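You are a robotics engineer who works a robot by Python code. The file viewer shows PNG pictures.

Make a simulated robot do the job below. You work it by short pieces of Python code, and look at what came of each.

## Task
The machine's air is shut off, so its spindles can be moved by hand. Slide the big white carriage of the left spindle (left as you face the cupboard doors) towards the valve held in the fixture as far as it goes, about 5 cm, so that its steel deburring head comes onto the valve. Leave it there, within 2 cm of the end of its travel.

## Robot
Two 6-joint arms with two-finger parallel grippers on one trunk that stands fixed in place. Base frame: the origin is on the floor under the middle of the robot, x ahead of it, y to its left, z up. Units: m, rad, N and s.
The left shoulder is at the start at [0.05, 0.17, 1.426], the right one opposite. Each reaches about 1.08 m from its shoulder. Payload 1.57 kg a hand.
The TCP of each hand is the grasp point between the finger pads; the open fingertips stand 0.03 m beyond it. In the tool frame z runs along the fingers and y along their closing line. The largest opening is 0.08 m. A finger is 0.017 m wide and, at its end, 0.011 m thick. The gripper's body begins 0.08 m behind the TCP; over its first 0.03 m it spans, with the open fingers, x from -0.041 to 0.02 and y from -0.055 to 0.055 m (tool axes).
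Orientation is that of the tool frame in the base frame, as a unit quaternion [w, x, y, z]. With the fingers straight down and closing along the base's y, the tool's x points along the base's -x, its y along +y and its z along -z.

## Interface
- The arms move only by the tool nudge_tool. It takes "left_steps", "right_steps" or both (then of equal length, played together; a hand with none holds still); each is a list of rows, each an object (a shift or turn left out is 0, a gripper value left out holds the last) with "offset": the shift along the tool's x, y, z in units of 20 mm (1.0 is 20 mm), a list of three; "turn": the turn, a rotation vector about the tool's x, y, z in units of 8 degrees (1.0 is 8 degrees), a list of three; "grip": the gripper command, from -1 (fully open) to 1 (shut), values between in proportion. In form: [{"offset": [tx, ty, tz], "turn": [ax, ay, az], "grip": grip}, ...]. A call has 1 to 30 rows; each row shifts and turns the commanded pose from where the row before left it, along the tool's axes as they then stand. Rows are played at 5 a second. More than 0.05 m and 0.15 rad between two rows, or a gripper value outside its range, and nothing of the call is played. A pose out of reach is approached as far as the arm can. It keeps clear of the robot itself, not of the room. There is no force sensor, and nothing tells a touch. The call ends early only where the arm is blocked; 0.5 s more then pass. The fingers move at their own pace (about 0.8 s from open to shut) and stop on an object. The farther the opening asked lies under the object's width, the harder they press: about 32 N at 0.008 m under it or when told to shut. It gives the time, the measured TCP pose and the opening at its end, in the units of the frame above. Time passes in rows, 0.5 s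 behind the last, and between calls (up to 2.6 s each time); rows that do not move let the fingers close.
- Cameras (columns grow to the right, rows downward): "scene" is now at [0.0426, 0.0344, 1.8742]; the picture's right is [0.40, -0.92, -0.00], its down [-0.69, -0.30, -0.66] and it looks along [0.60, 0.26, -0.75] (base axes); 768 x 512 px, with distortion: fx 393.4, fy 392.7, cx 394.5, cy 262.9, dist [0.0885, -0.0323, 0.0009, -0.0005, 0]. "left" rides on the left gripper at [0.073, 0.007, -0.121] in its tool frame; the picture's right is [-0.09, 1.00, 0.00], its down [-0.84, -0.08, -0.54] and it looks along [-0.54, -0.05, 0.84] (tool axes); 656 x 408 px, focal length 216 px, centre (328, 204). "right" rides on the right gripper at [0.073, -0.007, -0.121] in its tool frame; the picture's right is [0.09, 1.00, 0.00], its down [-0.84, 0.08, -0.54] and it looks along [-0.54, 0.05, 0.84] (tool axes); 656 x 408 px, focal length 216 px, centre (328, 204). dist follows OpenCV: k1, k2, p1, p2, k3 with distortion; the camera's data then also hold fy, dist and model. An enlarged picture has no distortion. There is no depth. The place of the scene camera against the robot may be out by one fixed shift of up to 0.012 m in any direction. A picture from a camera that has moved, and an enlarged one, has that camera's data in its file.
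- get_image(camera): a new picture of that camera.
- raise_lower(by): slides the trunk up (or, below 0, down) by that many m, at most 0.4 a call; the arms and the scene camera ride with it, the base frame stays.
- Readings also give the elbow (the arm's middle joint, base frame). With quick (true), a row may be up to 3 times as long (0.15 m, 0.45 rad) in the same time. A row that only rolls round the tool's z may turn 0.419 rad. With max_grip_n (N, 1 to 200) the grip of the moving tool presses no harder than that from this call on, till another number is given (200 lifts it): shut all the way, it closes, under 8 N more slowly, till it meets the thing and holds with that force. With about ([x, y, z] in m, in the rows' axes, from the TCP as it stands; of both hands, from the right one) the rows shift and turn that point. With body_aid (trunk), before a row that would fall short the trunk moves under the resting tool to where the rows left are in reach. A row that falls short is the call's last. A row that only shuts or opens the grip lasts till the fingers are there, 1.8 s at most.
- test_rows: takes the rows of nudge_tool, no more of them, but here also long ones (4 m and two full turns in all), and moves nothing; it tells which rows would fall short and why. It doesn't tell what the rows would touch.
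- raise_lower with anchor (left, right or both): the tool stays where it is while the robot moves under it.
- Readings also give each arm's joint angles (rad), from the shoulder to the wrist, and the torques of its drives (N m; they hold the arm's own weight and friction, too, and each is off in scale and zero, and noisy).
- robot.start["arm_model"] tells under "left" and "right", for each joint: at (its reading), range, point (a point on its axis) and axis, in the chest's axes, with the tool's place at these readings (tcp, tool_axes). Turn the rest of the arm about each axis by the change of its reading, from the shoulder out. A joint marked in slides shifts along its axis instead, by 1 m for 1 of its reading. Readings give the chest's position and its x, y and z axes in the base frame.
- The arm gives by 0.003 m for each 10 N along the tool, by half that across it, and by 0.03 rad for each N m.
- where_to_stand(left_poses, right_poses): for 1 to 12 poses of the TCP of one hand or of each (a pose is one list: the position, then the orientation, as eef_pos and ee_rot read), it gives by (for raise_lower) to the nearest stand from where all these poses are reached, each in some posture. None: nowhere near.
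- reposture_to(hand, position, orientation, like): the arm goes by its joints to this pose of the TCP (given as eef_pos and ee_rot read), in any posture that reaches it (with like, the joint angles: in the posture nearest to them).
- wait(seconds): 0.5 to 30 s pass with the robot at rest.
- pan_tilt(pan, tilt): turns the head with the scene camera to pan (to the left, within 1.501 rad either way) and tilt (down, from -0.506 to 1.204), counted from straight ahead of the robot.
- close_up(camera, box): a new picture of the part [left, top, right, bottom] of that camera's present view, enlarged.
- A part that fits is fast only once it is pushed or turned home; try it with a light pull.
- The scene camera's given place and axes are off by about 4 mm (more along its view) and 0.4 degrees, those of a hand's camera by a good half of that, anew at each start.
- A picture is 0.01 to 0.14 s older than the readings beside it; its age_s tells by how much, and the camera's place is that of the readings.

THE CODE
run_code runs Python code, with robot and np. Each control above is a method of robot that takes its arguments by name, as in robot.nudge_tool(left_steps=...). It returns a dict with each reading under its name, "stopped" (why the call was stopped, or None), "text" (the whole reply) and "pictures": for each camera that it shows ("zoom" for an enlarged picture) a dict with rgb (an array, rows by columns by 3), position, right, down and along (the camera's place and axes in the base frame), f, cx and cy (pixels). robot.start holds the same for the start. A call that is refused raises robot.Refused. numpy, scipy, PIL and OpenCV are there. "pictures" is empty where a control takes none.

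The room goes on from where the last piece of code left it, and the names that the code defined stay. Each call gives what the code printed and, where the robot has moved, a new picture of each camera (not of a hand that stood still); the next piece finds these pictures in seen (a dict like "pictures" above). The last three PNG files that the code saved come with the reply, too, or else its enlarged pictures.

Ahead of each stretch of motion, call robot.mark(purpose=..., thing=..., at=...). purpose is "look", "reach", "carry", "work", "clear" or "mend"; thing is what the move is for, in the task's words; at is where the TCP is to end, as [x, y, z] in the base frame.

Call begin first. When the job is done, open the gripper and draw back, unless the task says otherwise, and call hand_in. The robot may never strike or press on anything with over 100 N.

Request:
begin()

```text
The code runs in /workdir/runs/start0.
clock: 0.0
left_eef_pos: [0.7932, 0.1702, 1.2045]
left_ee_rot: [0.0, 0.0, 1.0, 0.0]
left_opening: 0.0801
left_joint angles: [0.0, 0.0, 0.15, 0.192, 0.0, -1.571, 0.0]
left_joint torques: [-0.08, -0.03, 0.2, -0.04, -0.01, -0.03, -0.01]
left_elbow: [0.6921, 0.1695, 1.4272]
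right_eef_pos: [0.6408, -0.2479, 1.2039]
right_ee_rot: [-0.001, 0.0, 1.0, -0.001]
right_opening: 0.0801
right_joint angles: [0.131, 0.0, 0.096, 0.096, 0.0, -1.571, -0.131]
right_joint torques: [-0.03, 0.04, -0.27, 0.17, -0.02, -0.05, -0.01]
right_elbow: [0.5401, -0.2357, 1.4244]
trunk travel left (down, up): [-0.931, 0.039]
chest position: [0.0012, 0.0008, 1.4243]
chest axes: [[1.0, 0.0, -0.0016], [0.0, 1.0, 0.0001], [0.0016, -0.0001, 1.0]]
head pan, tilt: [0.41, 0.85]
at 0 s; pictures: scene, right, left
```

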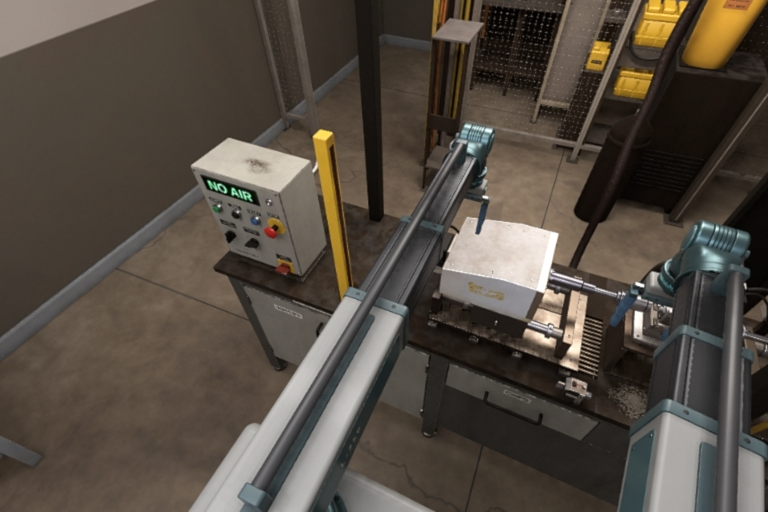

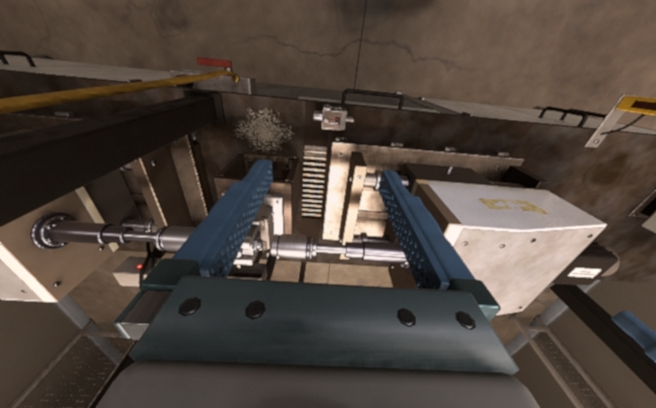

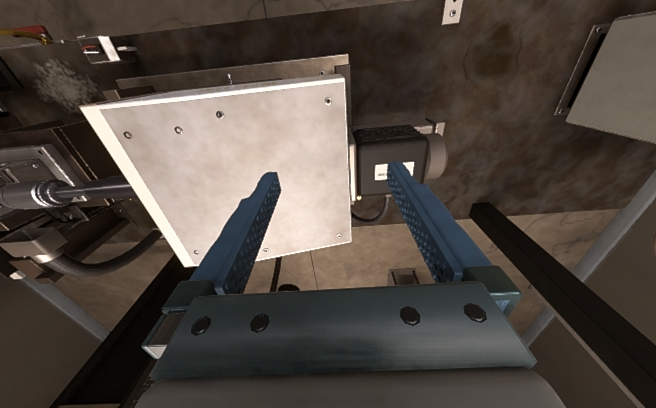

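```python
import json
from PIL import Image
s=robot.start
print(s.keys())
print(s['arm_model'])
for k,p in s['pictures'].items():
    print(k,{a:(b if a!='rgb' else b.shape) for a,b in p.items()})
z=robot.close_up(camera='scene',box=[400,170,700,420])
print(z['text'])
z1=z['pictures']['zoom']
print({a:(b if a!='rgb' else b.shape) for a,b in z1.items()})
```

```text
dict_keys(['stopped', 'text', 'clock', 'left_eef_pos', 'left_ee_rot', 'left_opening', 'left_joint angles', 'left_joint torques', 'left_elbow', 'right_eef_pos', 'right_ee_rot', 'right_opening', 'right_joint angles', 'right_joint torques', 'right_elbow', 'trunk travel left (down, up)', 'chest position', 'chest axes', 'head pan, tilt', 'pictures', 'arm_model'])
{'left': {'at': [0.0, 0.0, 0.1494, 0.19251, 0.0, -1.57027, 0.0], 'range': [[-1.8675, 1.8675], [0.0, 0.0], [0.0, 0.24435], [0.0, 0.24435], [-2.86234, 2.86234], [-2.00713, 2.00713], [-3.00197, 3.00197]], 'point': [[0.048, 0.1702, -0.1092], [0.0478, 0.1702, 0.0008], [0.4771, 0.1702, 0.0014], [0.6896, 0.1702, 0.0018], [0.6896, 0.1702, 0.0018], [0.7896, 0.1702, 0.0019], [0.7897, 0.1702, -0.0631]], 'axis': [[-0.0016, 0.0001, 1.0], [0.0, 0.0, 0.0], [1.0, 0.0, 0.0016], [1.0, 0.0, 0.0016], [-1.0, 0.0, -0.0016], [0.0, -1.0, 0.0001], [-0.002, 0.0001, 1.0]], 'slides': [False, False, True, True, False, False, False], 'tcp': [0.79, 0.1701, -0.2181], 'tool_axes': [[-1.0, 0.0, -0.002], [0.0, 1.0, -0.0001], [0.002, -0.0001, -1.0]]}, 'right': {'at': [0.1316, 0.00017, 0.09687, 0.09687, 0.0, -1.57027, -0.1316], 'range': [[-1.8675, 1.8675], [0.0, 0.0], [0.0, 0.24435], [0.0, 0.24435], [-2.86234, 2.86234], [-2.00713, 2.00713], [-3.00197, 3.00197]], 'point': [[0.048, -0.1698, -0.1092], [0.0478, -0.1698, 0.0008], [0.4214, -0.2193, 0.0014], [0.5372, -0.2346, 0.0016], [0.5372, -0.2346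, 0.0016], [0.6363, -0.2477, 0.0017], [0.6365, -0.2478, -0.0633]], 'axis': [[0.0016, -0.0001, -1.0], [0.0, 0.0, 0.0], [0.9914, -0.1312, 0.0016], [0.9914, -0.1312, 0.0016], [0.9914, -0.1312, 0.0016], [-0.1312, -0.9914, -0.0001], [0.0021, -0.0002, -1.0]], 'slides': [False, False, True, True, False, False, False], 'tcp': [0.6368, -0.2478, -0.2183], 'tool_axes': [[-1.0, 0.0, -0.0021], [0.0, 1.0, -0.0002], [0.0021, -0.0002, -1.0]]}}
scene {'position': array([0.0426, 0.0344, 1.8742]), 'right': array([ 3.981e-01, -9.174e-01, -7.000e-04]), 'down': array([-0.6898, -0.2988, -0.6594]), 'along': array([ 0.6047,  0.263 , -0.7518]), 'f': 393.4, 'cx': 394.5, 'cy': 262.9, 'fy': 392.7, 'dist': array([ 0.0885, -0.0323,  0.0009, -0.0005,  0.    ]), 'model': 'radial', 'age_s': 0.029, 'rgb': (512, 768, 3)}
right {'position': array([ 0.5681, -0.2537,  1.3279]), 'right': array([-0.092 ,  0.9957, -0.001 ]), 'down': array([0.8367, 0.0779, 0.5421]), 'along': array([ 0.5399,  0.0491, -0.8403]), 'f': 216.3, 'cx': 328.0, 'cy': 204.0, 'age_s': 0.033, 'rgb': (408, 656, 3)}
left {'position': array([0.7208, 0.1763, 1.3257]), 'right': array([ 9.320e-02,  9.957e-01, -3.000e-04]), 'down': array([ 0.8372, -0.0782,  0.5412]), 'along': array([ 0.5389, -0.0507, -0.8409]), 'f': 216.3, 'cx': 328.0, 'cy': 204.0, 'age_s': 0.048, 'rgb': (408, 656, 3)}
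2.07 times; it has an f, cx and cy of its own
{'position': array([0.0426, 0.0344, 1.8742]), 'right': array([ 3.981e-01, -9.174e-01, -7.000e-04]), 'down': array([-0.6898, -0.2988, -0.6594]), 'along': array([ 0.6047,  0.263 , -0.7518]), 'f': 812.6, 'cx': 74.5, 'cy': 191.3, 'age_s': 0.029, 'rgb': (512, 768, 3)}
at 0 s; pictures: 002_zoom.png
```

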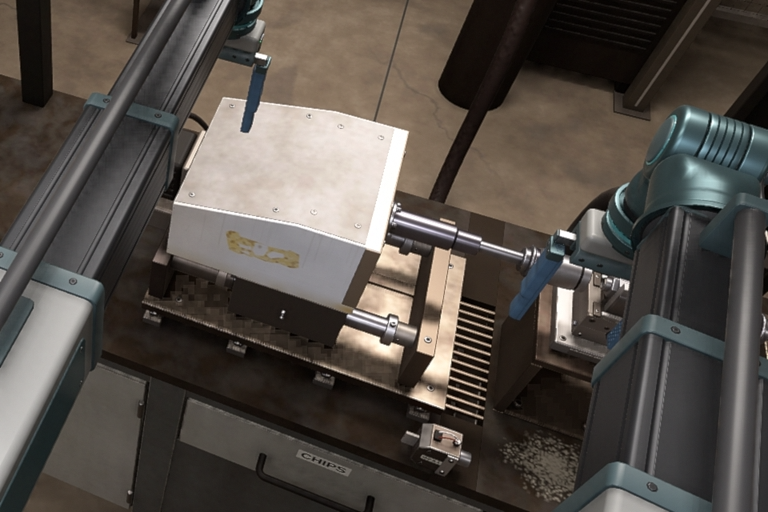

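```python
def show(cam,box,name):
    z=robot.close_up(camera=cam,box=box)
    p=z['pictures']['zoom']
    Image.fromarray(p['rgb']).save(name)
    return p
zs1=show('scene',[420,200,570,300],'a.png')
zs2=show('scene',[510,260,660,360],'b.png')
zl1=show('left',[60,30,460,290],'c.png')
```

```text
at 0 s; pictures: a.png, b.png, c.png
```

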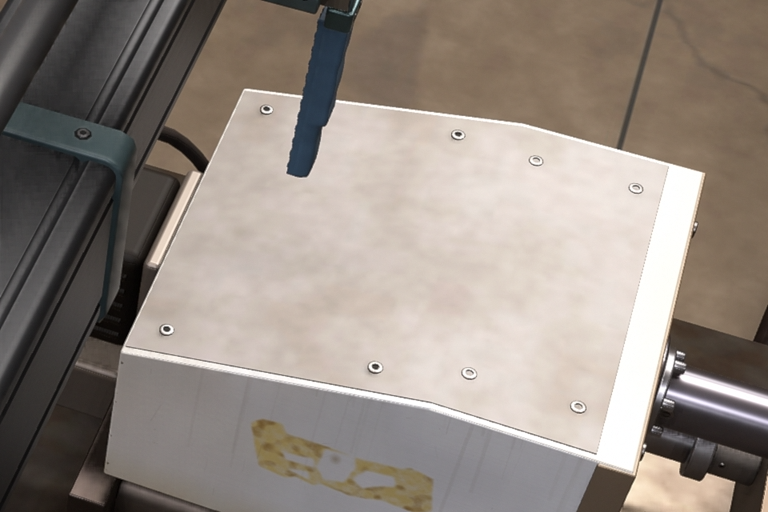

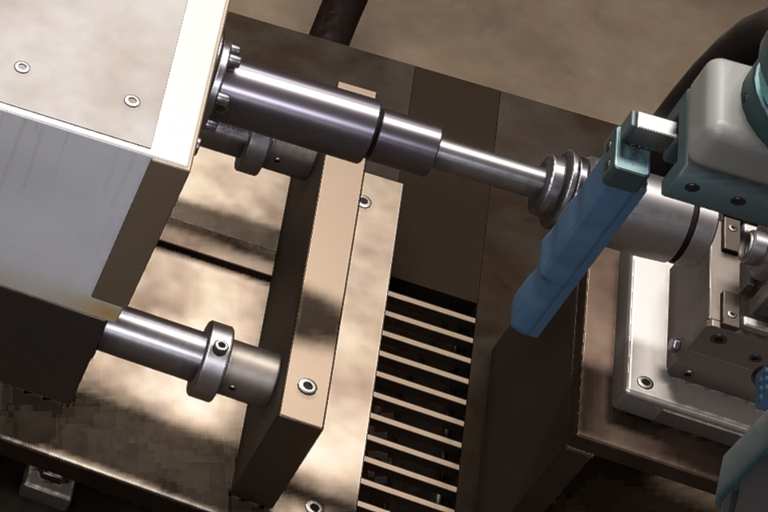

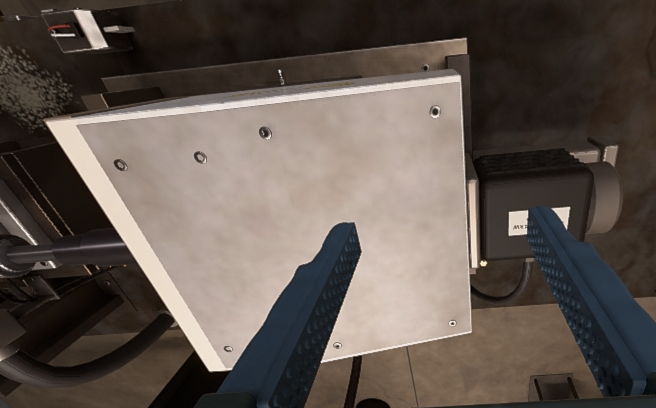

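```python
zr1=show('right',[200,130,450,290],'a.png')
zr2=show('right',[380,130,650,330],'b.png')
zl2=show('left',[300,90,480,240],'c.png')
```

```text
at 0 s; pictures: a.png, b.png, c.png
```

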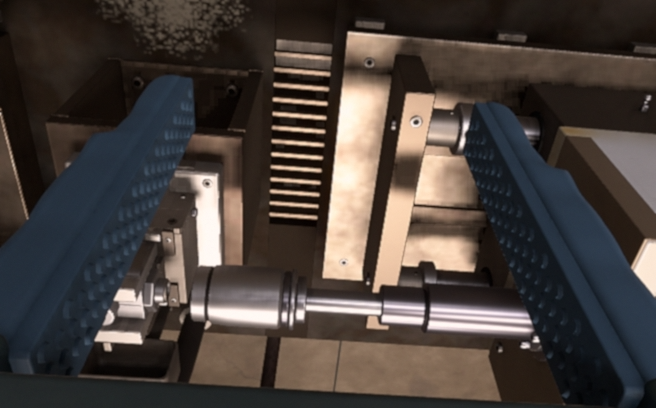

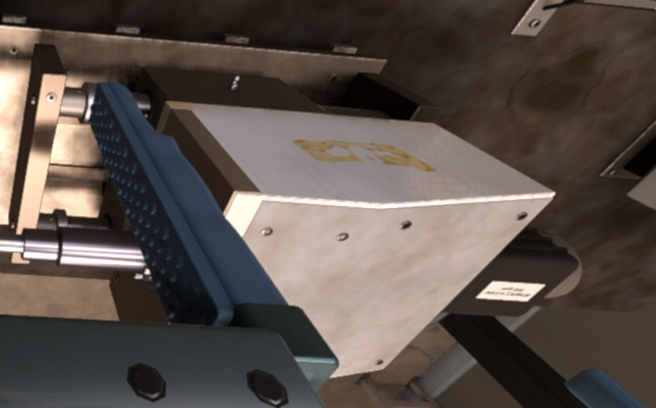

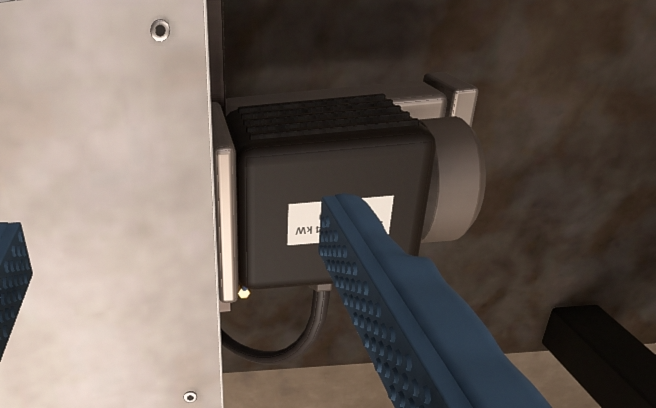

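```python
def ray(p,u,v):
    d=np.array(p['along'])+np.array(p['right'])*(u-p['cx'])/p['f']+np.array(p['down'])*(v-p['cy'])/p.get('fy',p['f'])
    return np.array(p['position']),d/np.linalg.norm(d)
def tri(*obs):
    A=np.zeros((3,3));b=np.zeros(3);R=[]
    for p,u,v in obs:
        o,d=ray(p,u,v);M=np.eye(3)-np.outer(d,d);A+=M;b+=M@o;R.append((o,M))
    x=np.linalg.solve(A,b)
    return x.round(4),[round(float(np.linalg.norm(M@(x-o))),4) for o,M in R]
def onz(p,u,v,z):
    o,d=ray(p,u,v);return (o+d*(z-o[2])/d[2]).round(4)
def proj(p,X):
    d=np.array(X)-p['position'];w=d@p['along']
    return p['cx']+p['f']*(d@p['right'])/w,p['cy']+p['f']*(d@p['down'])/w
print('FL screw',tri((zs1,166,329),(zl1,435,111),(zr2,521,215)))
print('Fm1',tri((zs1,375,367),(zl1,265,133),(zr2,405,225)))
print('Fm2',tri((zs1,469,373),(zl1,200,157),(zr2,342,237)))
print('FR',tri((zs1,578,407),(zl1,121,165),(zr2,266,231)))
print('BL',tri((zs1,266,109),(zl1,452,323),(zr2,379,362)))
print('Bm1',tri((zs1,457,134),(zl1,337,345)))
print('BR',tri((zs1,635,188),(zl1,229,349)))
print('cFL',tri((zs1,122,347),(zl1,461,75),(zr2,555,195)))
print('cBL',tri((zs1,245,90),(zl1,471,332),(zr2,384,369)))
print('cFR',tri((zs1,632,472),(zl1,46,120),(zr2,236,191)))
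print('plate screw', tri((zs2,307,386),(zr1,415,121),(zr2,51,97)))
print('motor flange near top', tri((zs1,147,265),(zl2,224,149)))
print('motor flange far top', tri((zs1,195,172),(zl2,228,301)))
```

```text
FL screw (array([0.7526, 0.1738, 1.0677]), [0.0034, 0.0011, 0.0027])
Fm1 (array([0.7526, 0.0632, 1.0892]), [0.0044, 0.0016, 0.0032])
Fm2 (array([0.7625, 0.018 , 1.0951]), [0.0047, 0.0016, 0.0035])
FR (array([ 0.7627, -0.0371,  1.0946]), [0.0048, 0.0019, 0.0034])
BL (array([0.9421, 0.1726, 1.0695]), [0.0063, 0.0024, 0.0039])
Bm1 (array([0.9399, 0.0635, 1.0892]), [0.0041, 0.0041])
BR (array([ 0.9301, -0.0356,  1.0947]), [0.0043, 0.0043])
cFL (array([0.7341, 0.1924, 1.0634]), [0.0029, 0.0003, 0.003])
cBL (array([0.9582, 0.1903, 1.066 ]), [0.007, 0.003, 0.0041])
cFR (array([ 0.7327, -0.0694,  1.0924]), [0.0041, 0.002, 0.0028])
plate screw (array([ 0.7568, -0.1722,  0.922 ]), [0.0023, 0.001, 0.0014])
motor flange near top (array([0.8123, 0.2009, 1.0418]), [0.0016, 0.0016])
motor flange far top (array([0.9072, 0.201 , 1.0298]), [0.0016, 0.0016])
at 0 s; pictures: none, as the robot has not moved
```

```python
L0=s['pictures']['left'];R0=s['pictures']['right'];S0=s['pictures']['scene']
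print('hand only cFL',tri((zl1,461,75),(zr2,555,195)))
print('hand only cBL',tri((zl1,471,332),(zr2,384,369)))
print('hand only FL screw',tri((zl1,435,111),(zr2,521,215)))
print('hand only cFR',tri((zl1,46,120),(zr2,236,191)))
for z in (1.02,1.03,1.04,1.05):
    print(z,'flange',onz(zl2,224,149,z),onz(zl2,228,301,z),'motor',onz(zl2,245,145,z),onz(zl2,250,287,z))
print('small valve on table',tri((z1,440,436),(R0,334,118)))
for z in (0.78,0.8,0.82):
    print('right post base',onz(R0,235,77,z),'left post base',onz(L0,453,13,z),onz(zr2,534,22,z),'black pillar R',onz(R0,210,105,z),'black pillar L',onz(L0,480,208,z))
# rod gap
for z in (0.87,0.88,0.89,0.9):
    print(z,'rod',onz(zs2,108,328,z),onz(zs2,200,356,z),onz(zs2,272,378,z), onz(zr1,430,128,z),onz(zr1,540,130,z))
t=robot.test_rows(left_steps=[{'offset':[1.55,3.0,0],'grip':1},{'offset':[0,0,7.2]},{'offset':[0,-4,0]}])
print(t['text'])
zs3=show('scene',[520,305,580,350],'a.png')
zr3=show('right',[220,220,330,290],'b.png')
zs4=show('scene',[620,270,720,350],'c.png')
```

```text
hand only cFL (array([0.7349, 0.1921, 1.0659]), [0.0012, 0.0012])
hand only cBL (array([0.9608, 0.1907, 1.0685]), [0.0006, 0.0006])
hand only FL screw (array([0.7534, 0.1733, 1.0705]), [0.0002, 0.0002])
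hand only cFR (array([ 0.7334, -0.0711,  1.0941]), [0.001, 0.001])
1.02 flange [0.8197 0.201  1.02  ] [0.914  0.2003 1.02  ] motor [0.8186 0.212  1.02  ] [0.9053 0.2138 1.02  ]
1.03 flange [0.8164 0.2002 1.03  ] [0.9077 0.1995 1.03  ] motor [0.8154 0.2109 1.03  ] [0.8993 0.2125 1.03  ]
1.04 flange [0.8132 0.1994 1.04  ] [0.9014 0.1987 1.04  ] motor [0.8122 0.2097 1.04  ] [0.8932 0.2113 1.04  ]
1.05 flange [0.81   0.1986 1.05  ] [0.8951 0.1979 1.05  ] motor [0.809  0.2085 1.05  ] [0.8872 0.2101 1.05  ]
small valve on table (array([ 0.6649, -0.2291,  0.8423]), [0.0044, 0.0044])
right post base [ 0.6098 -0.4546  0.78  ] left post base [0.6602 0.422  0.78  ] [0.6674 0.4371 0.78  ] black pillar R [ 0.6724 -0.5205  0.78  ] black pillar L [1.1278 0.6015 0.78  ]
right post base [ 0.6083 -0.4473  0.8   ] left post base [0.6624 0.413  0.8   ] [0.6638 0.4118 0.8   ] black pillar R [ 0.6686 -0.5108  0.8   ] black pillar L [1.1129 0.5859 0.8   ]
right post base [ 0.6068 -0.44    0.82  ] left post base [0.6646 0.404  0.82  ] [0.6602 0.3866 0.82  ] black pillar R [ 0.6648 -0.501   0.82  ] black pillar L [1.098  0.5703 0.82  ]
0.87 rod [ 0.7871 -0.0737  0.87  ] [ 0.7891 -0.1256  0.87  ] [ 0.7907 -0.1655  0.87  ] [ 0.7879 -0.1464  0.87  ] [ 0.7805 -0.0449  0.87  ]
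0.88 rod [ 0.7797 -0.0726  0.88  ] [ 0.7817 -0.124   0.88  ] [ 0.7832 -0.1636  0.88  ] [ 0.7831 -0.1488  0.88  ] [ 0.7759 -0.0494  0.88  ]
0.89 rod [ 0.7723 -0.0715  0.89  ] [ 0.7743 -0.1224  0.89  ] [ 0.7758 -0.1616  0.89  ] [ 0.7783 -0.1511  0.89  ] [ 0.7713 -0.054   0.89  ]
0.9 rod [ 0.7649 -0.0704  0.9   ] [ 0.7668 -0.1209  0.9   ] [ 0.7683 -0.1596  0.9   ] [ 0.7735 -0.1534  0.9   ] [ 0.7666 -0.0585  0.9   ]
left hand would fall short: row 2, 3 (row 2: the arm can't take that pose from this posture; short by 0.144 m and 0.0 rad; no clear posture reaches the last pose from here; with body_aid the robot looks for a place from which the rows are in reach)
at 0 s; pictures: scene, a.png, b.png, c.png
```

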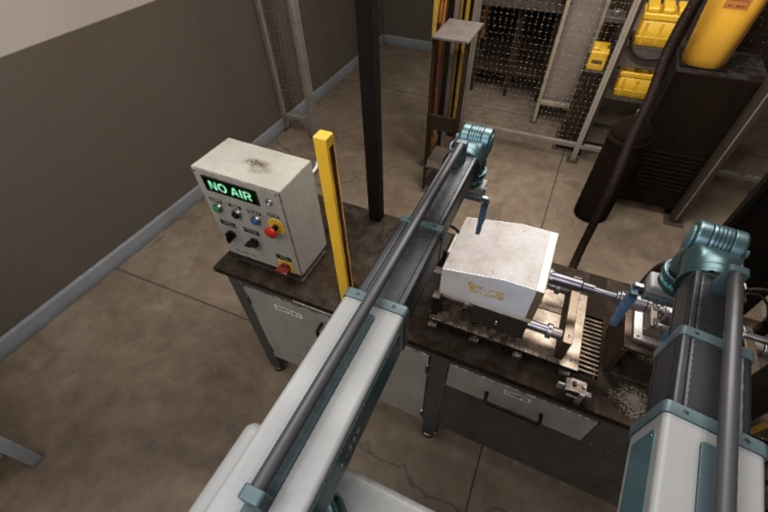

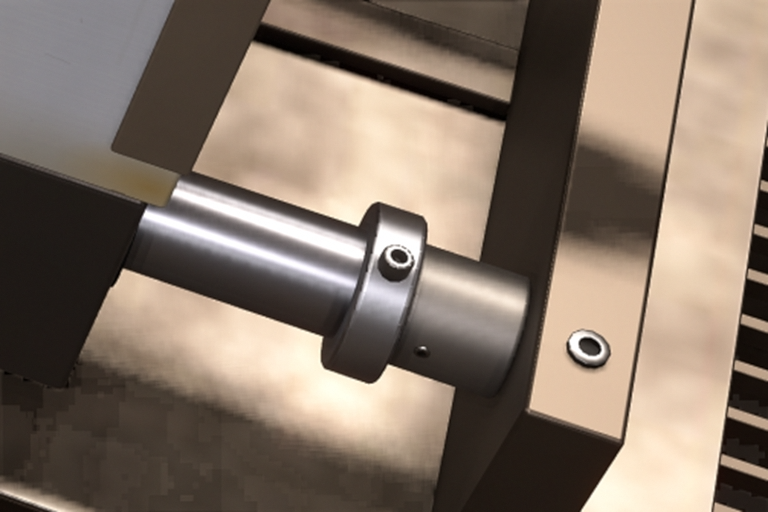

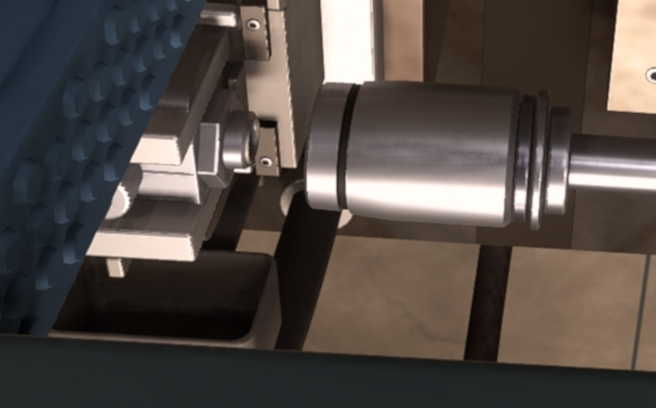

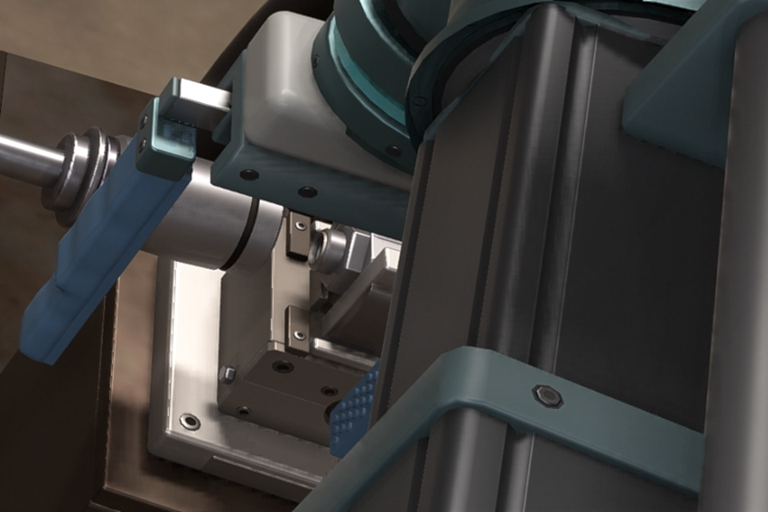

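```python
from scipy.spatial.transform import Rotation as Rot
def Rm(q): return Rot.from_quat([q[1],q[2],q[3],q[0]]).as_matrix()
def rows(r,d,w,grip=None):
    R=Rm(r['left_ee_rot']);w=np.array(w,float);w/=w.sum()
    out=[]
    for k in w:
        row={'offset':(R.T@(np.array(d)*k)/0.02).tolist()}
        if grip is not None: row['grip']=grip
        out.append(row)
    return out
r=s
tgt=np.array([0.766,0.228,1.2045])
robot.mark(purpose='reach',thing='big white carriage of the left spindle',at=[0.766,0.228,1.06])
r=robot.nudge_tool(left_steps=rows(r,tgt-np.array(r['left_eef_pos']),[1,2,2.5,2,1],grip=1))
print(r['text'])
```

```text
clock: 1.6
left_eef_pos: [0.7668, 0.2286, 1.2046]
left_ee_rot: [-0.001, 0.0, 1.0, 0.0]
left_opening: 0.0002
left_joint angles: [0.08, 0.0, 0.138, 0.18, 0.0, -1.573, -0.08]
left_joint torques: [-0.71, -0.03, -0.29, 0.24, -0.08, -0.07, 0.01]
left_elbow: [0.6666, 0.2221, 1.4262]
right_eef_pos: [0.6407, -0.2474, 1.2039]
right_ee_rot: [-0.001, 0.0, 1.0, -0.001]
right_opening: 0.0801
right_joint angles: [0.131, 0.0, 0.098, 0.098, 0.0, -1.571, -0.131]
right_joint torques: [-0.04, 0.03, 0.04, -0.05, -0.01, -0.04, -0.01]
right_elbow: [0.542, -0.2347, 1.425]
left joints allow a turn about the tool's z of: [2.793, -2.967]
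trunk travel left (down, up): [-0.931, 0.039]
chest position: [0.0012, 0.0009, 1.4243]
chest axes: [[1.0, 0.0, -0.0015], [0.0, 1.0, 0.0001], [0.0015, -0.0001, 1.0]]
head pan, tilt: [0.41, 0.85]
at 2 s; pictures: scene, left
```

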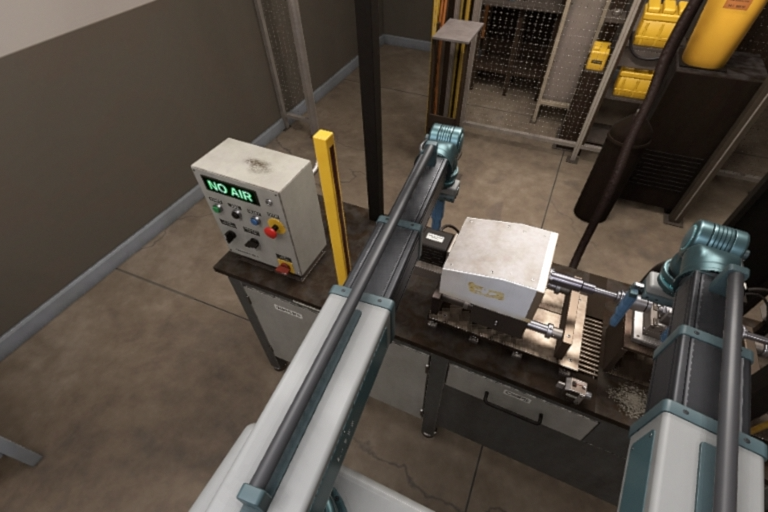

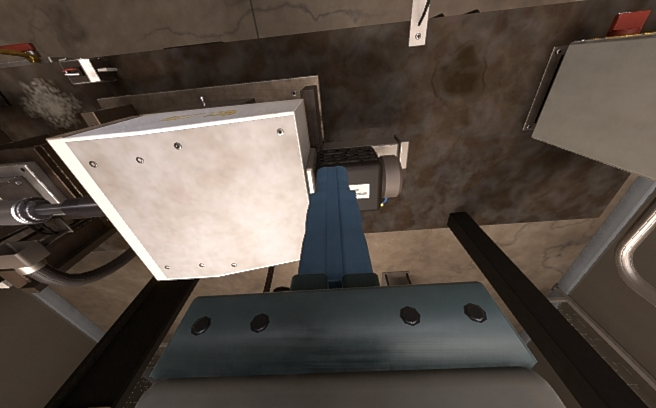

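```python
L1=seen['left']
zl4=show('left',[260,80,420,200],'a.png')
zs5=show('scene',[400,190,520,290],'b.png')
for X in ([0.7349,0.1921,1.0659],[0.7668,0.2286,1.03],[0.7668,0.2286,1.1746],[0.7668,0.192,1.03]):
    print(X,np.round(proj(zl4,X)),np.round(proj(zs5,X)))
```

```text
[0.7349, 0.1921, 1.0659] [168. 114.] [299. 389.]
[0.7668, 0.2286, 1.03] [288. 175.] [250. 371.]
[0.7668, 0.2286, 1.1746] [287. 337.] [271. 182.]
[0.7668, 0.192, 1.03] [195. 183.] [312. 391.]
at 2 s; pictures: a.png, b.png
```

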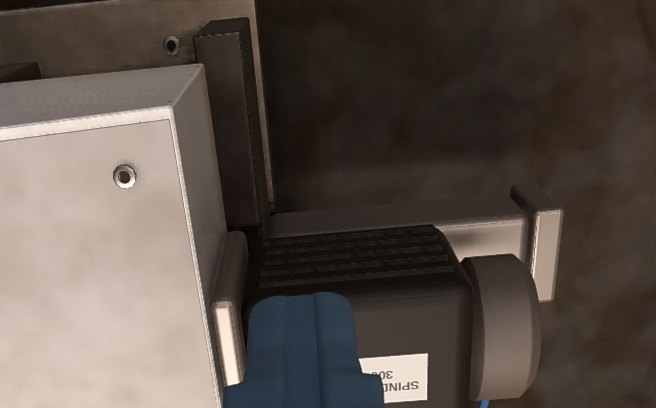

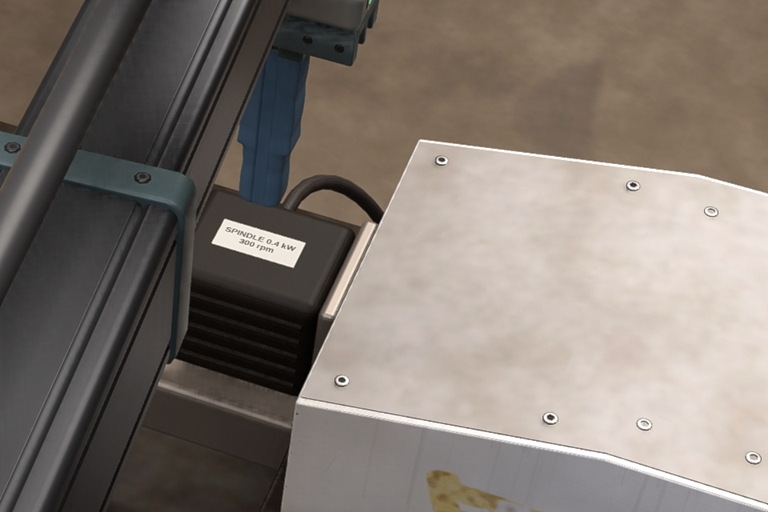

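```python
print('flange near top',tri((zl4,229,305),(zs5,327,316),(zl2,224,149)))
print('corner',tri((zl4,173,107),(zl1,461,75),(zr2,555,195)))
print('motor near top edge',onz(zl4,400,285,1.03),onz(zl4,400,265,1.02))
robot.mark(purpose='reach',thing='big white carriage of the left spindle',at=[0.766,0.228,1.06])
r=robot.raise_lower(by=-0.145)
print(r['text'])
```

```text
flange near top (array([0.8133, 0.1997, 1.0418]), [0.0008, 0.0003, 0.0008])
corner (array([0.7344, 0.1929, 1.0651]), [0.0017, 0.0007, 0.002])
motor near top edge [0.8169 0.2719 1.03  ] [0.8119 0.2732 1.02  ]
clock: 3.9
left_eef_pos: [0.7657, 0.2281, 1.0596]
left_ee_rot: [-0.001, 0.0, 1.0, 0.0]
left_opening: 0.0002
left_joint angles: [0.08, 0.0, 0.138, 0.18, 0.0, -1.573, -0.08]
left_joint torques: [-0.82, -0.01, 0.38, 0.49, 0.02, -0.04, 0.03]
left_elbow: [0.668, 0.2176, 1.2821]
right_eef_pos: [0.6403, -0.2488, 1.0606]
right_ee_rot: [-0.001, 0.0, 1.0, -0.001]
right_opening: 0.0801
right_joint angles: [0.133, 0.0, 0.098, 0.098, 0.0, -1.571, -0.133]
right_joint torques: [0.38, 0.0, 0.12, 0.07, -0.04, -0.06, -0.05]
right_elbow: [0.5398, -0.2333, 1.2821]
trunk travel left (down, up): [-0.786, 0.184]
chest position: [0.0008, 0.0008, 1.2811]
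chest axes: [[1.0, 0.0, -0.0014], [0.0, 1.0, 0.0], [0.0014, 0.0, 1.0]]
head pan, tilt: [0.41, 0.85]
at 4 s; pictures: scene, right, left
```

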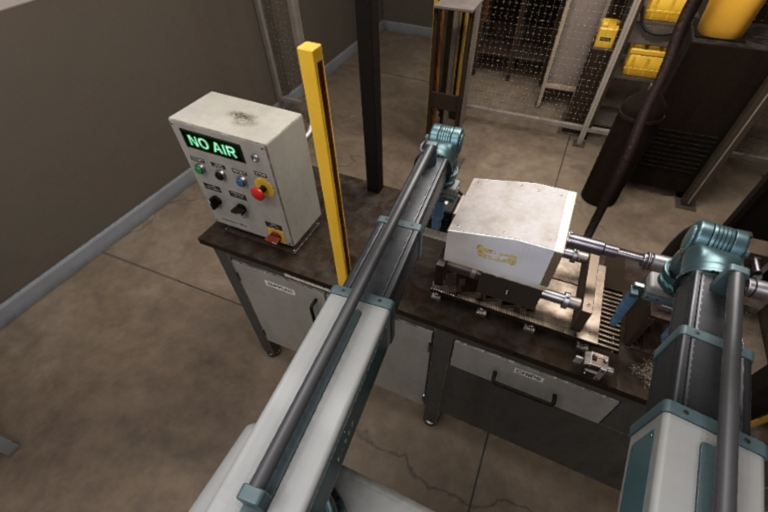

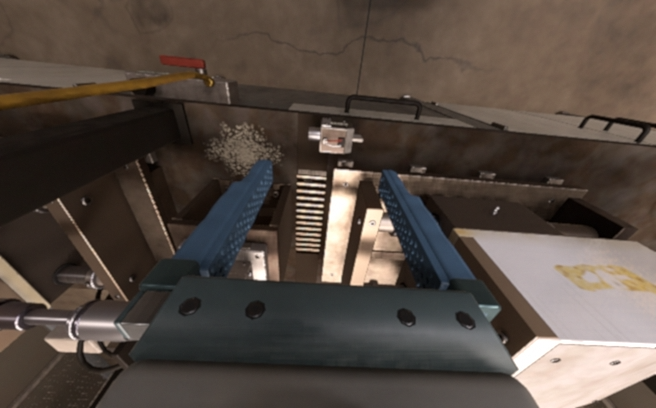

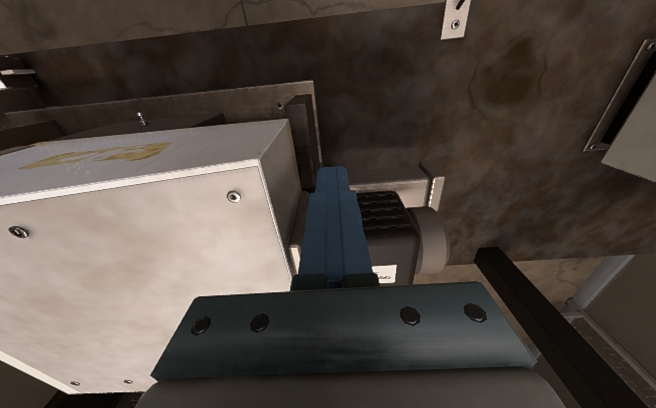

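```python
L2=seen['left'];R2=seen['right'];S2=seen['scene']
ref_rod=show('scene',[530,270,605,320],'ref_rod.png')
ref_all=show('scene',[420,160,690,340],'ref_all.png')
ref_r=show('right',[430,170,656,400],'ref_r.png')
print('corner',tri((L2,260,159),(zl4,173,107),(zl1,461,75),(zr2,555,195)))
robot.mark(purpose='work',thing='big white carriage of the left spindle',at=[0.766,0.166,1.06])
r=robot.nudge_tool(left_steps=rows(r,[0,-0.062,0],[4,6,5,4,4,5,5,5,5,5,5,4,3,2]))
print(r['text'])
now_rod=show('scene',[530,270,605,320],'now_rod.png')
```

```text
corner (array([0.7341, 0.1927, 1.0652]), [0.0008, 0.0016, 0.0003, 0.0022])
clock: 7.1
left_eef_pos: [0.7674, 0.1742, 1.0603]
left_ee_rot: [-0.001, -0.002, 1.0, 0.002]
left_opening: 0.0002
left_joint angles: [0.003, 0.0, 0.138, 0.18, -0.003, -1.574, 0.0]
left_joint torques: [-17.01, 0.0, -1.66, -2.14, 2.96, -0.47, 0.04]
left_elbow: [0.6675, 0.1732, 1.28]
right_eef_pos: [0.6393, -0.2459, 1.0597]
right_ee_rot: [-0.001, 0.0, 1.0, -0.002]
right_opening: 0.0801
right_joint angles: [0.131, 0.0, 0.098, 0.098, 0.0, -1.573, -0.133]
right_joint torques: [0.09, 0.02, -0.1, -0.24, 0.0, -0.02, -0.01]
right_elbow: [0.542, -0.2374, 1.2793]
left joints allow a turn about the tool's z of: [2.967, -2.967]
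trunk travel left (down, up): [-0.786, 0.184]
chest position: [0.0017, 0.0009, 1.2794]
chest axes: [[1.0, 0.0, -0.0005], [0.0, 1.0, -0.0013], [0.0005, 0.0013, 1.0]]
head pan, tilt: [0.41, 0.85]
at 7 s; pictures: scene, left, ref_all.png, ref_r.png, now_rod.png
```

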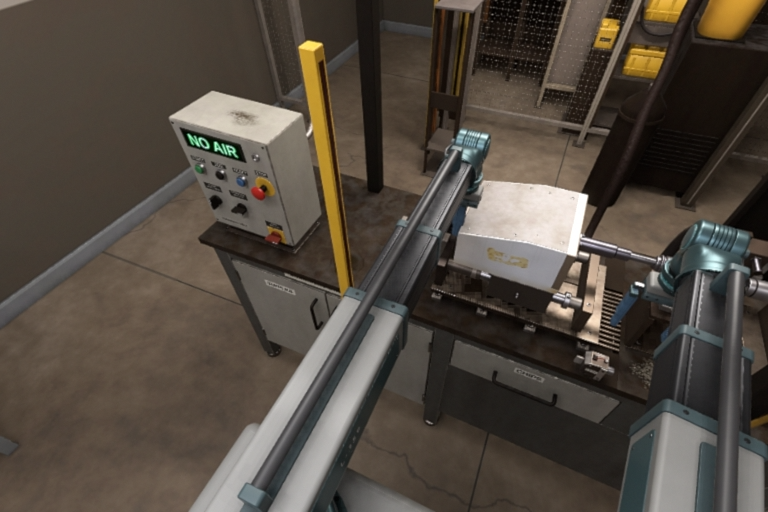

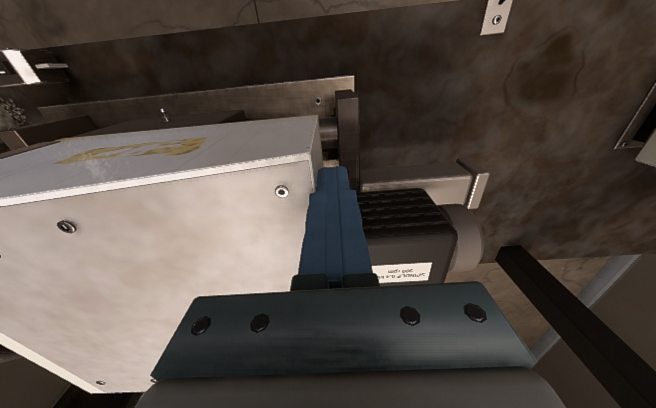

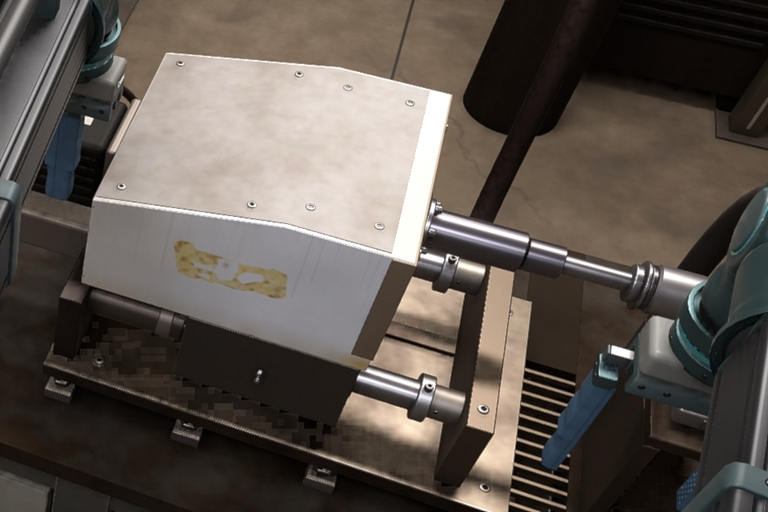

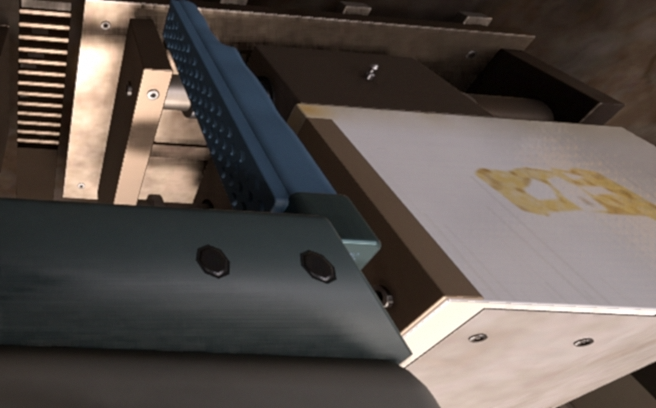

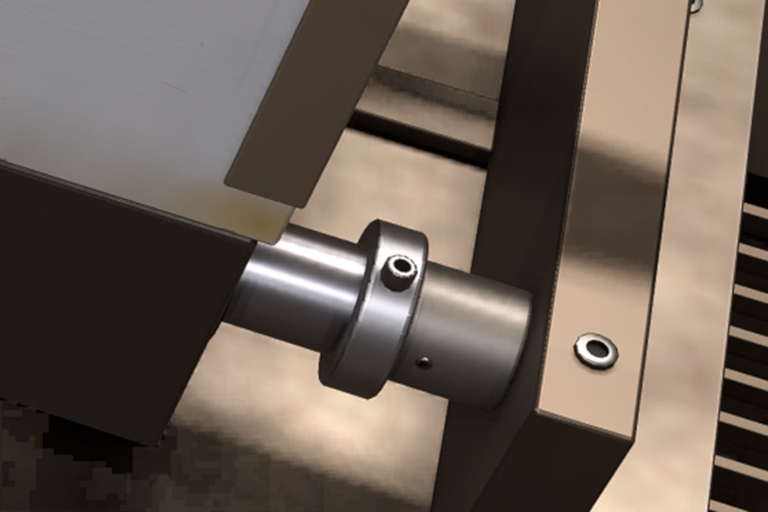

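```python
L3=seen['left']
now_all=show('scene',[420,160,690,340],'now_all.png')
zl5=show('left',[240,130,360,230],'a.png')
print('screw before',onz(L2,234,197,1.0705),'now',onz(L3,282,191,1.0705))
print('corner now',onz(L3,310,153,1.0652))
Image.fromarray(ref_rod['rgb']).save('ref_rod.png')
for z in (0.89,):
    print('rod now',onz(now_rod,238,285,z),onz(now_rod,352,315,z))
```

```text
screw before [0.7532 0.1728 1.0705] now [0.7532 0.1487 1.0705]
corner now [0.7338 0.1673 1.0652]
rod now [ 0.7696 -0.0959  0.89  ] [ 0.7716 -0.124   0.89  ]
at 7 s; pictures: now_all.png, a.png, ref_rod.png
```

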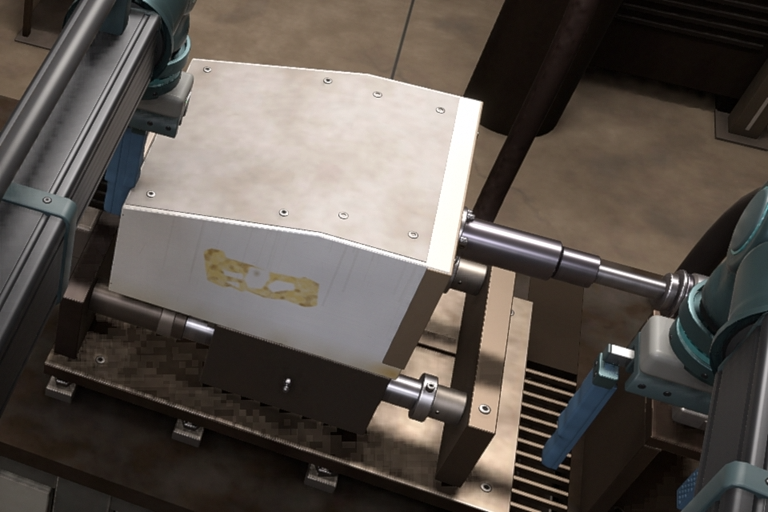

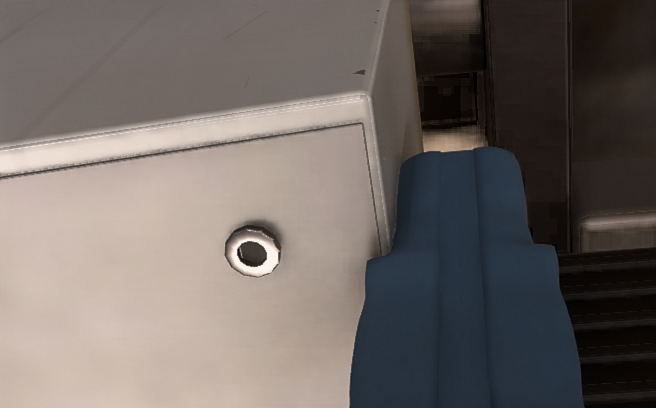

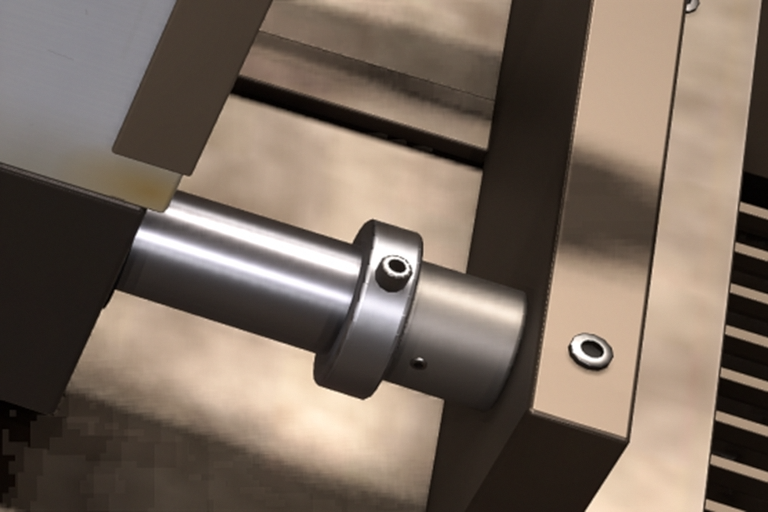

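```python
robot.mark(purpose='work',thing='big white carriage of the left spindle',at=[0.766,0.146,1.06])
r=robot.nudge_tool(left_steps=rows(s,[0,-0.028,0],[3,4.5,5,5,4,3,2,1.5]))
print(r['text'])
now_rod2=show('scene',[530,270,605,320],'now_rod.png')
now_all2=show('scene',[420,160,690,340],'now_all.png')
```

```text
clock: 9.1
left_eef_pos: [0.7679, 0.1562, 1.059]
left_ee_rot: [-0.002, -0.005, 1.0, 0.003]
left_opening: 0.0002
left_joint angles: [-0.026, 0.0, 0.138, 0.18, -0.01, -1.574, 0.035]
left_joint torques: [-37.7, 0.02, -3.65, -4.54, 6.76, -1.07, 0.06]
left_elbow: [0.6722, 0.158, 1.2821]
right_eef_pos: [0.6388, -0.2459, 1.0604]
right_ee_rot: [-0.001, 0.0, 1.0, -0.002]
right_opening: 0.0801
right_joint angles: [0.134, 0.0, 0.098, 0.098, 0.0, -1.573, -0.133]
right_joint torques: [0.46, 0.0, 0.03, -0.11, -0.01, -0.02, -0.02]
right_elbow: [0.538, -0.2378, 1.2801]
left joints allow a turn about the tool's z of: [2.967, -2.967]
trunk travel left (down, up): [-0.786, 0.184]
chest position: [0.001, 0.0034, 1.2805]
chest axes: [[1.0, 0.0003, -0.0001], [-0.0003, 1.0, -0.0035], [0.0001, 0.0035, 1.0]]
head pan, tilt: [0.41, 0.85]
at 9 s; pictures: scene, left, now_rod.png, now_all.png
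```

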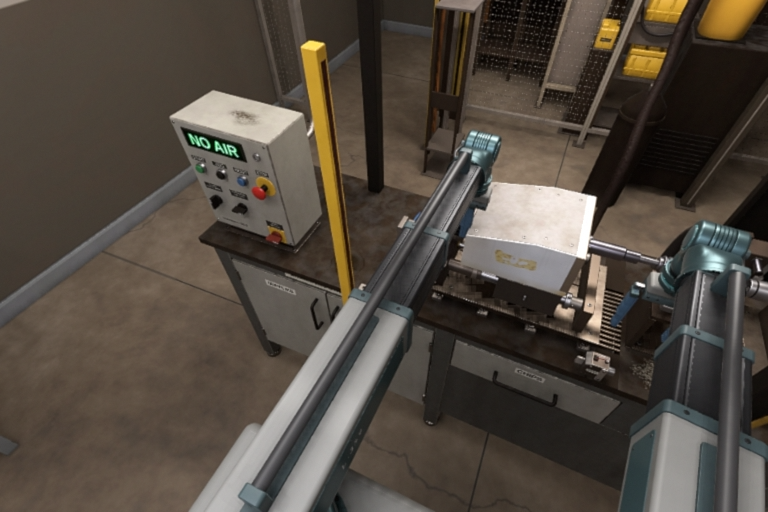

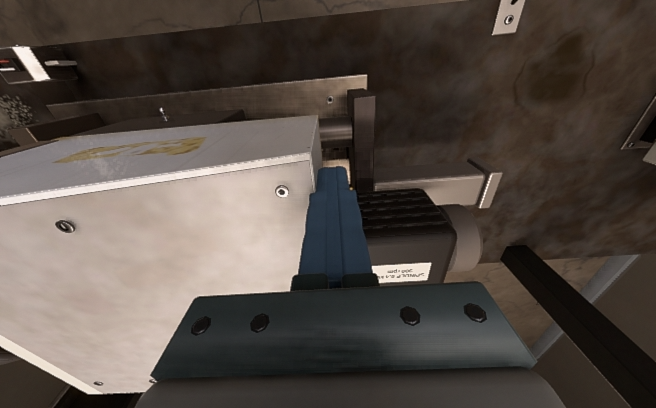

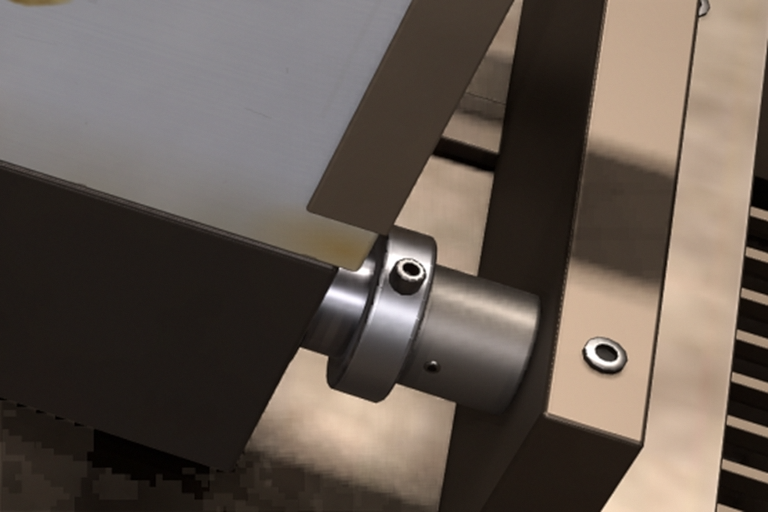

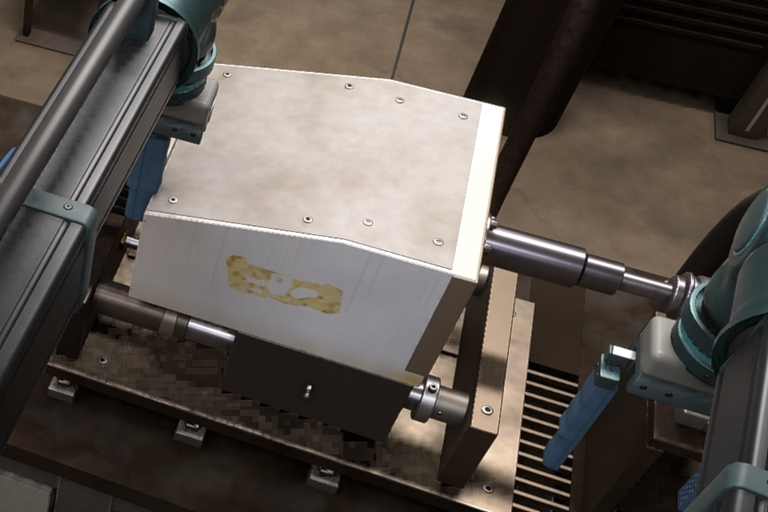

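```python
L4=seen['left']
print('screw now',onz(L4,282,191,1.0705))
print('rod now',onz(now_rod2,318,312,0.89),onz(now_rod2,361,320,0.89))
for nm,p,pts in (('ref',ref_all,[(565,264),(632,277),(379,226)]),('1',now_all,[(598,272),(665,287),(413,235)]),('2',now_all2,[(622,279),(668,290),(438,242)])):
    print(nm,[onz(p,*pts[0],0.99),onz(p,*pts[1],0.99),onz(p,*pts[2],1.095)])
h1=show('scene',[590,225,700,300],'a.png')
h2=show('left',[0,130,200,260],'b.png')
h3=show('right',[0,200,400,408],'c.png')
```

```text
screw now [0.7535 0.1333 1.0705]
rod now [ 0.7694 -0.1138  0.89  ] [ 0.7712 -0.1241  0.89  ]
ref [array([ 0.891 , -0.2065,  0.99  ]), array([ 0.898 , -0.2619,  0.99  ]), array([ 0.7555, -0.0343,  1.095 ])]
1 [array([ 0.892 , -0.2329,  0.99  ]), array([ 0.8964, -0.2878,  0.99  ]), array([ 0.7551, -0.0591,  1.095 ])]
2 [array([ 0.8924, -0.2506,  0.99  ]), array([ 0.8946, -0.2882,  0.99  ]), array([ 0.7554, -0.0756,  1.095 ])]
at 9 s; pictures: a.png, b.png, c.png
```

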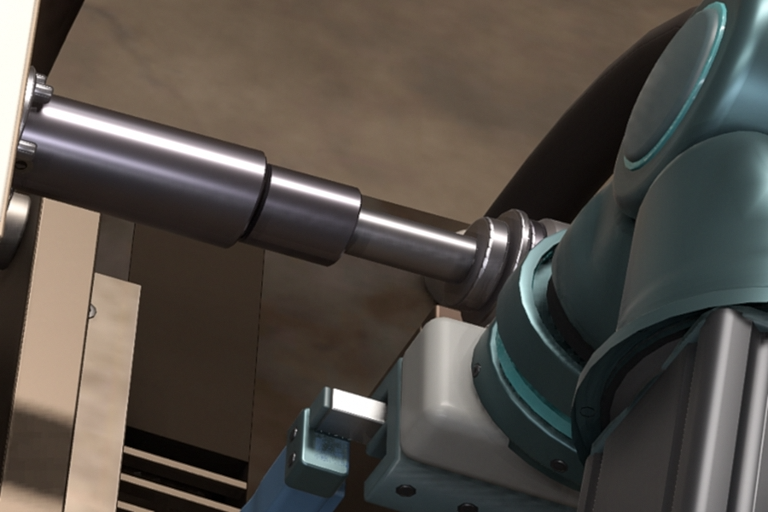

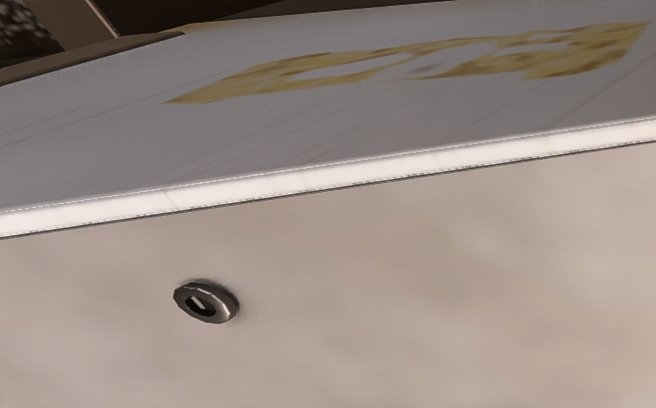

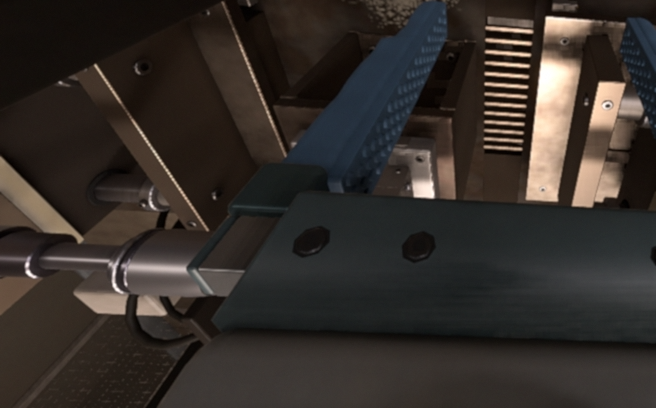

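```python
robot.mark(purpose='work',thing='big white carriage of the left spindle',at=[0.767,0.149,1.06])
r=robot.nudge_tool(left_steps=rows(s,[0,-0.008,0],[2,2.5,2,1.5]))
print(r['text'])
now_rod3=show('scene',[530,270,605,320],'now_rod.png')
now_all3=show('scene',[420,160,690,340],'now_all.png')
```

```text
clock: 10.6
left_eef_pos: [0.7685, 0.1516, 1.0581]
left_ee_rot: [-0.004, -0.005, 1.0, 0.003]
left_opening: 0.0002
left_joint angles: [-0.026, 0.0, 0.138, 0.18, -0.007, -1.576, 0.035]
left_joint torques: [-10.52, 0.01, 1.77, 2.08, 1.75, 0.54, 0.08]
left_elbow: [0.671, 0.152, 1.2837]
right_eef_pos: [0.6395, -0.2473, 1.0584]
right_ee_rot: [-0.001, 0.001, 1.0, -0.001]
right_opening: 0.0801
right_joint angles: [0.131, 0.0, 0.098, 0.098, 0.0, -1.573, -0.131]
right_joint torques: [-0.29, 0.02, -0.14, -0.27, -0.09, -0.03, 0.02]
right_elbow: [0.538, -0.2378, 1.2801]
left joints allow a turn about the tool's z of: [2.967, -2.967]
trunk travel left (down, up): [-0.786, 0.184]
chest position: [0.0004, 0.0015, 1.2801]
chest axes: [[1.0, -0.0015, -0.001], [0.0015, 1.0, -0.0009], [0.001, 0.0009, 1.0]]
head pan, tilt: [0.41, 0.85]
stopped in row 4 (left hand): the arm was blocked; the commanded pose is now the measured one
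at 11 s; pictures: scene, right, left, now_rod.png, now_all.png
```

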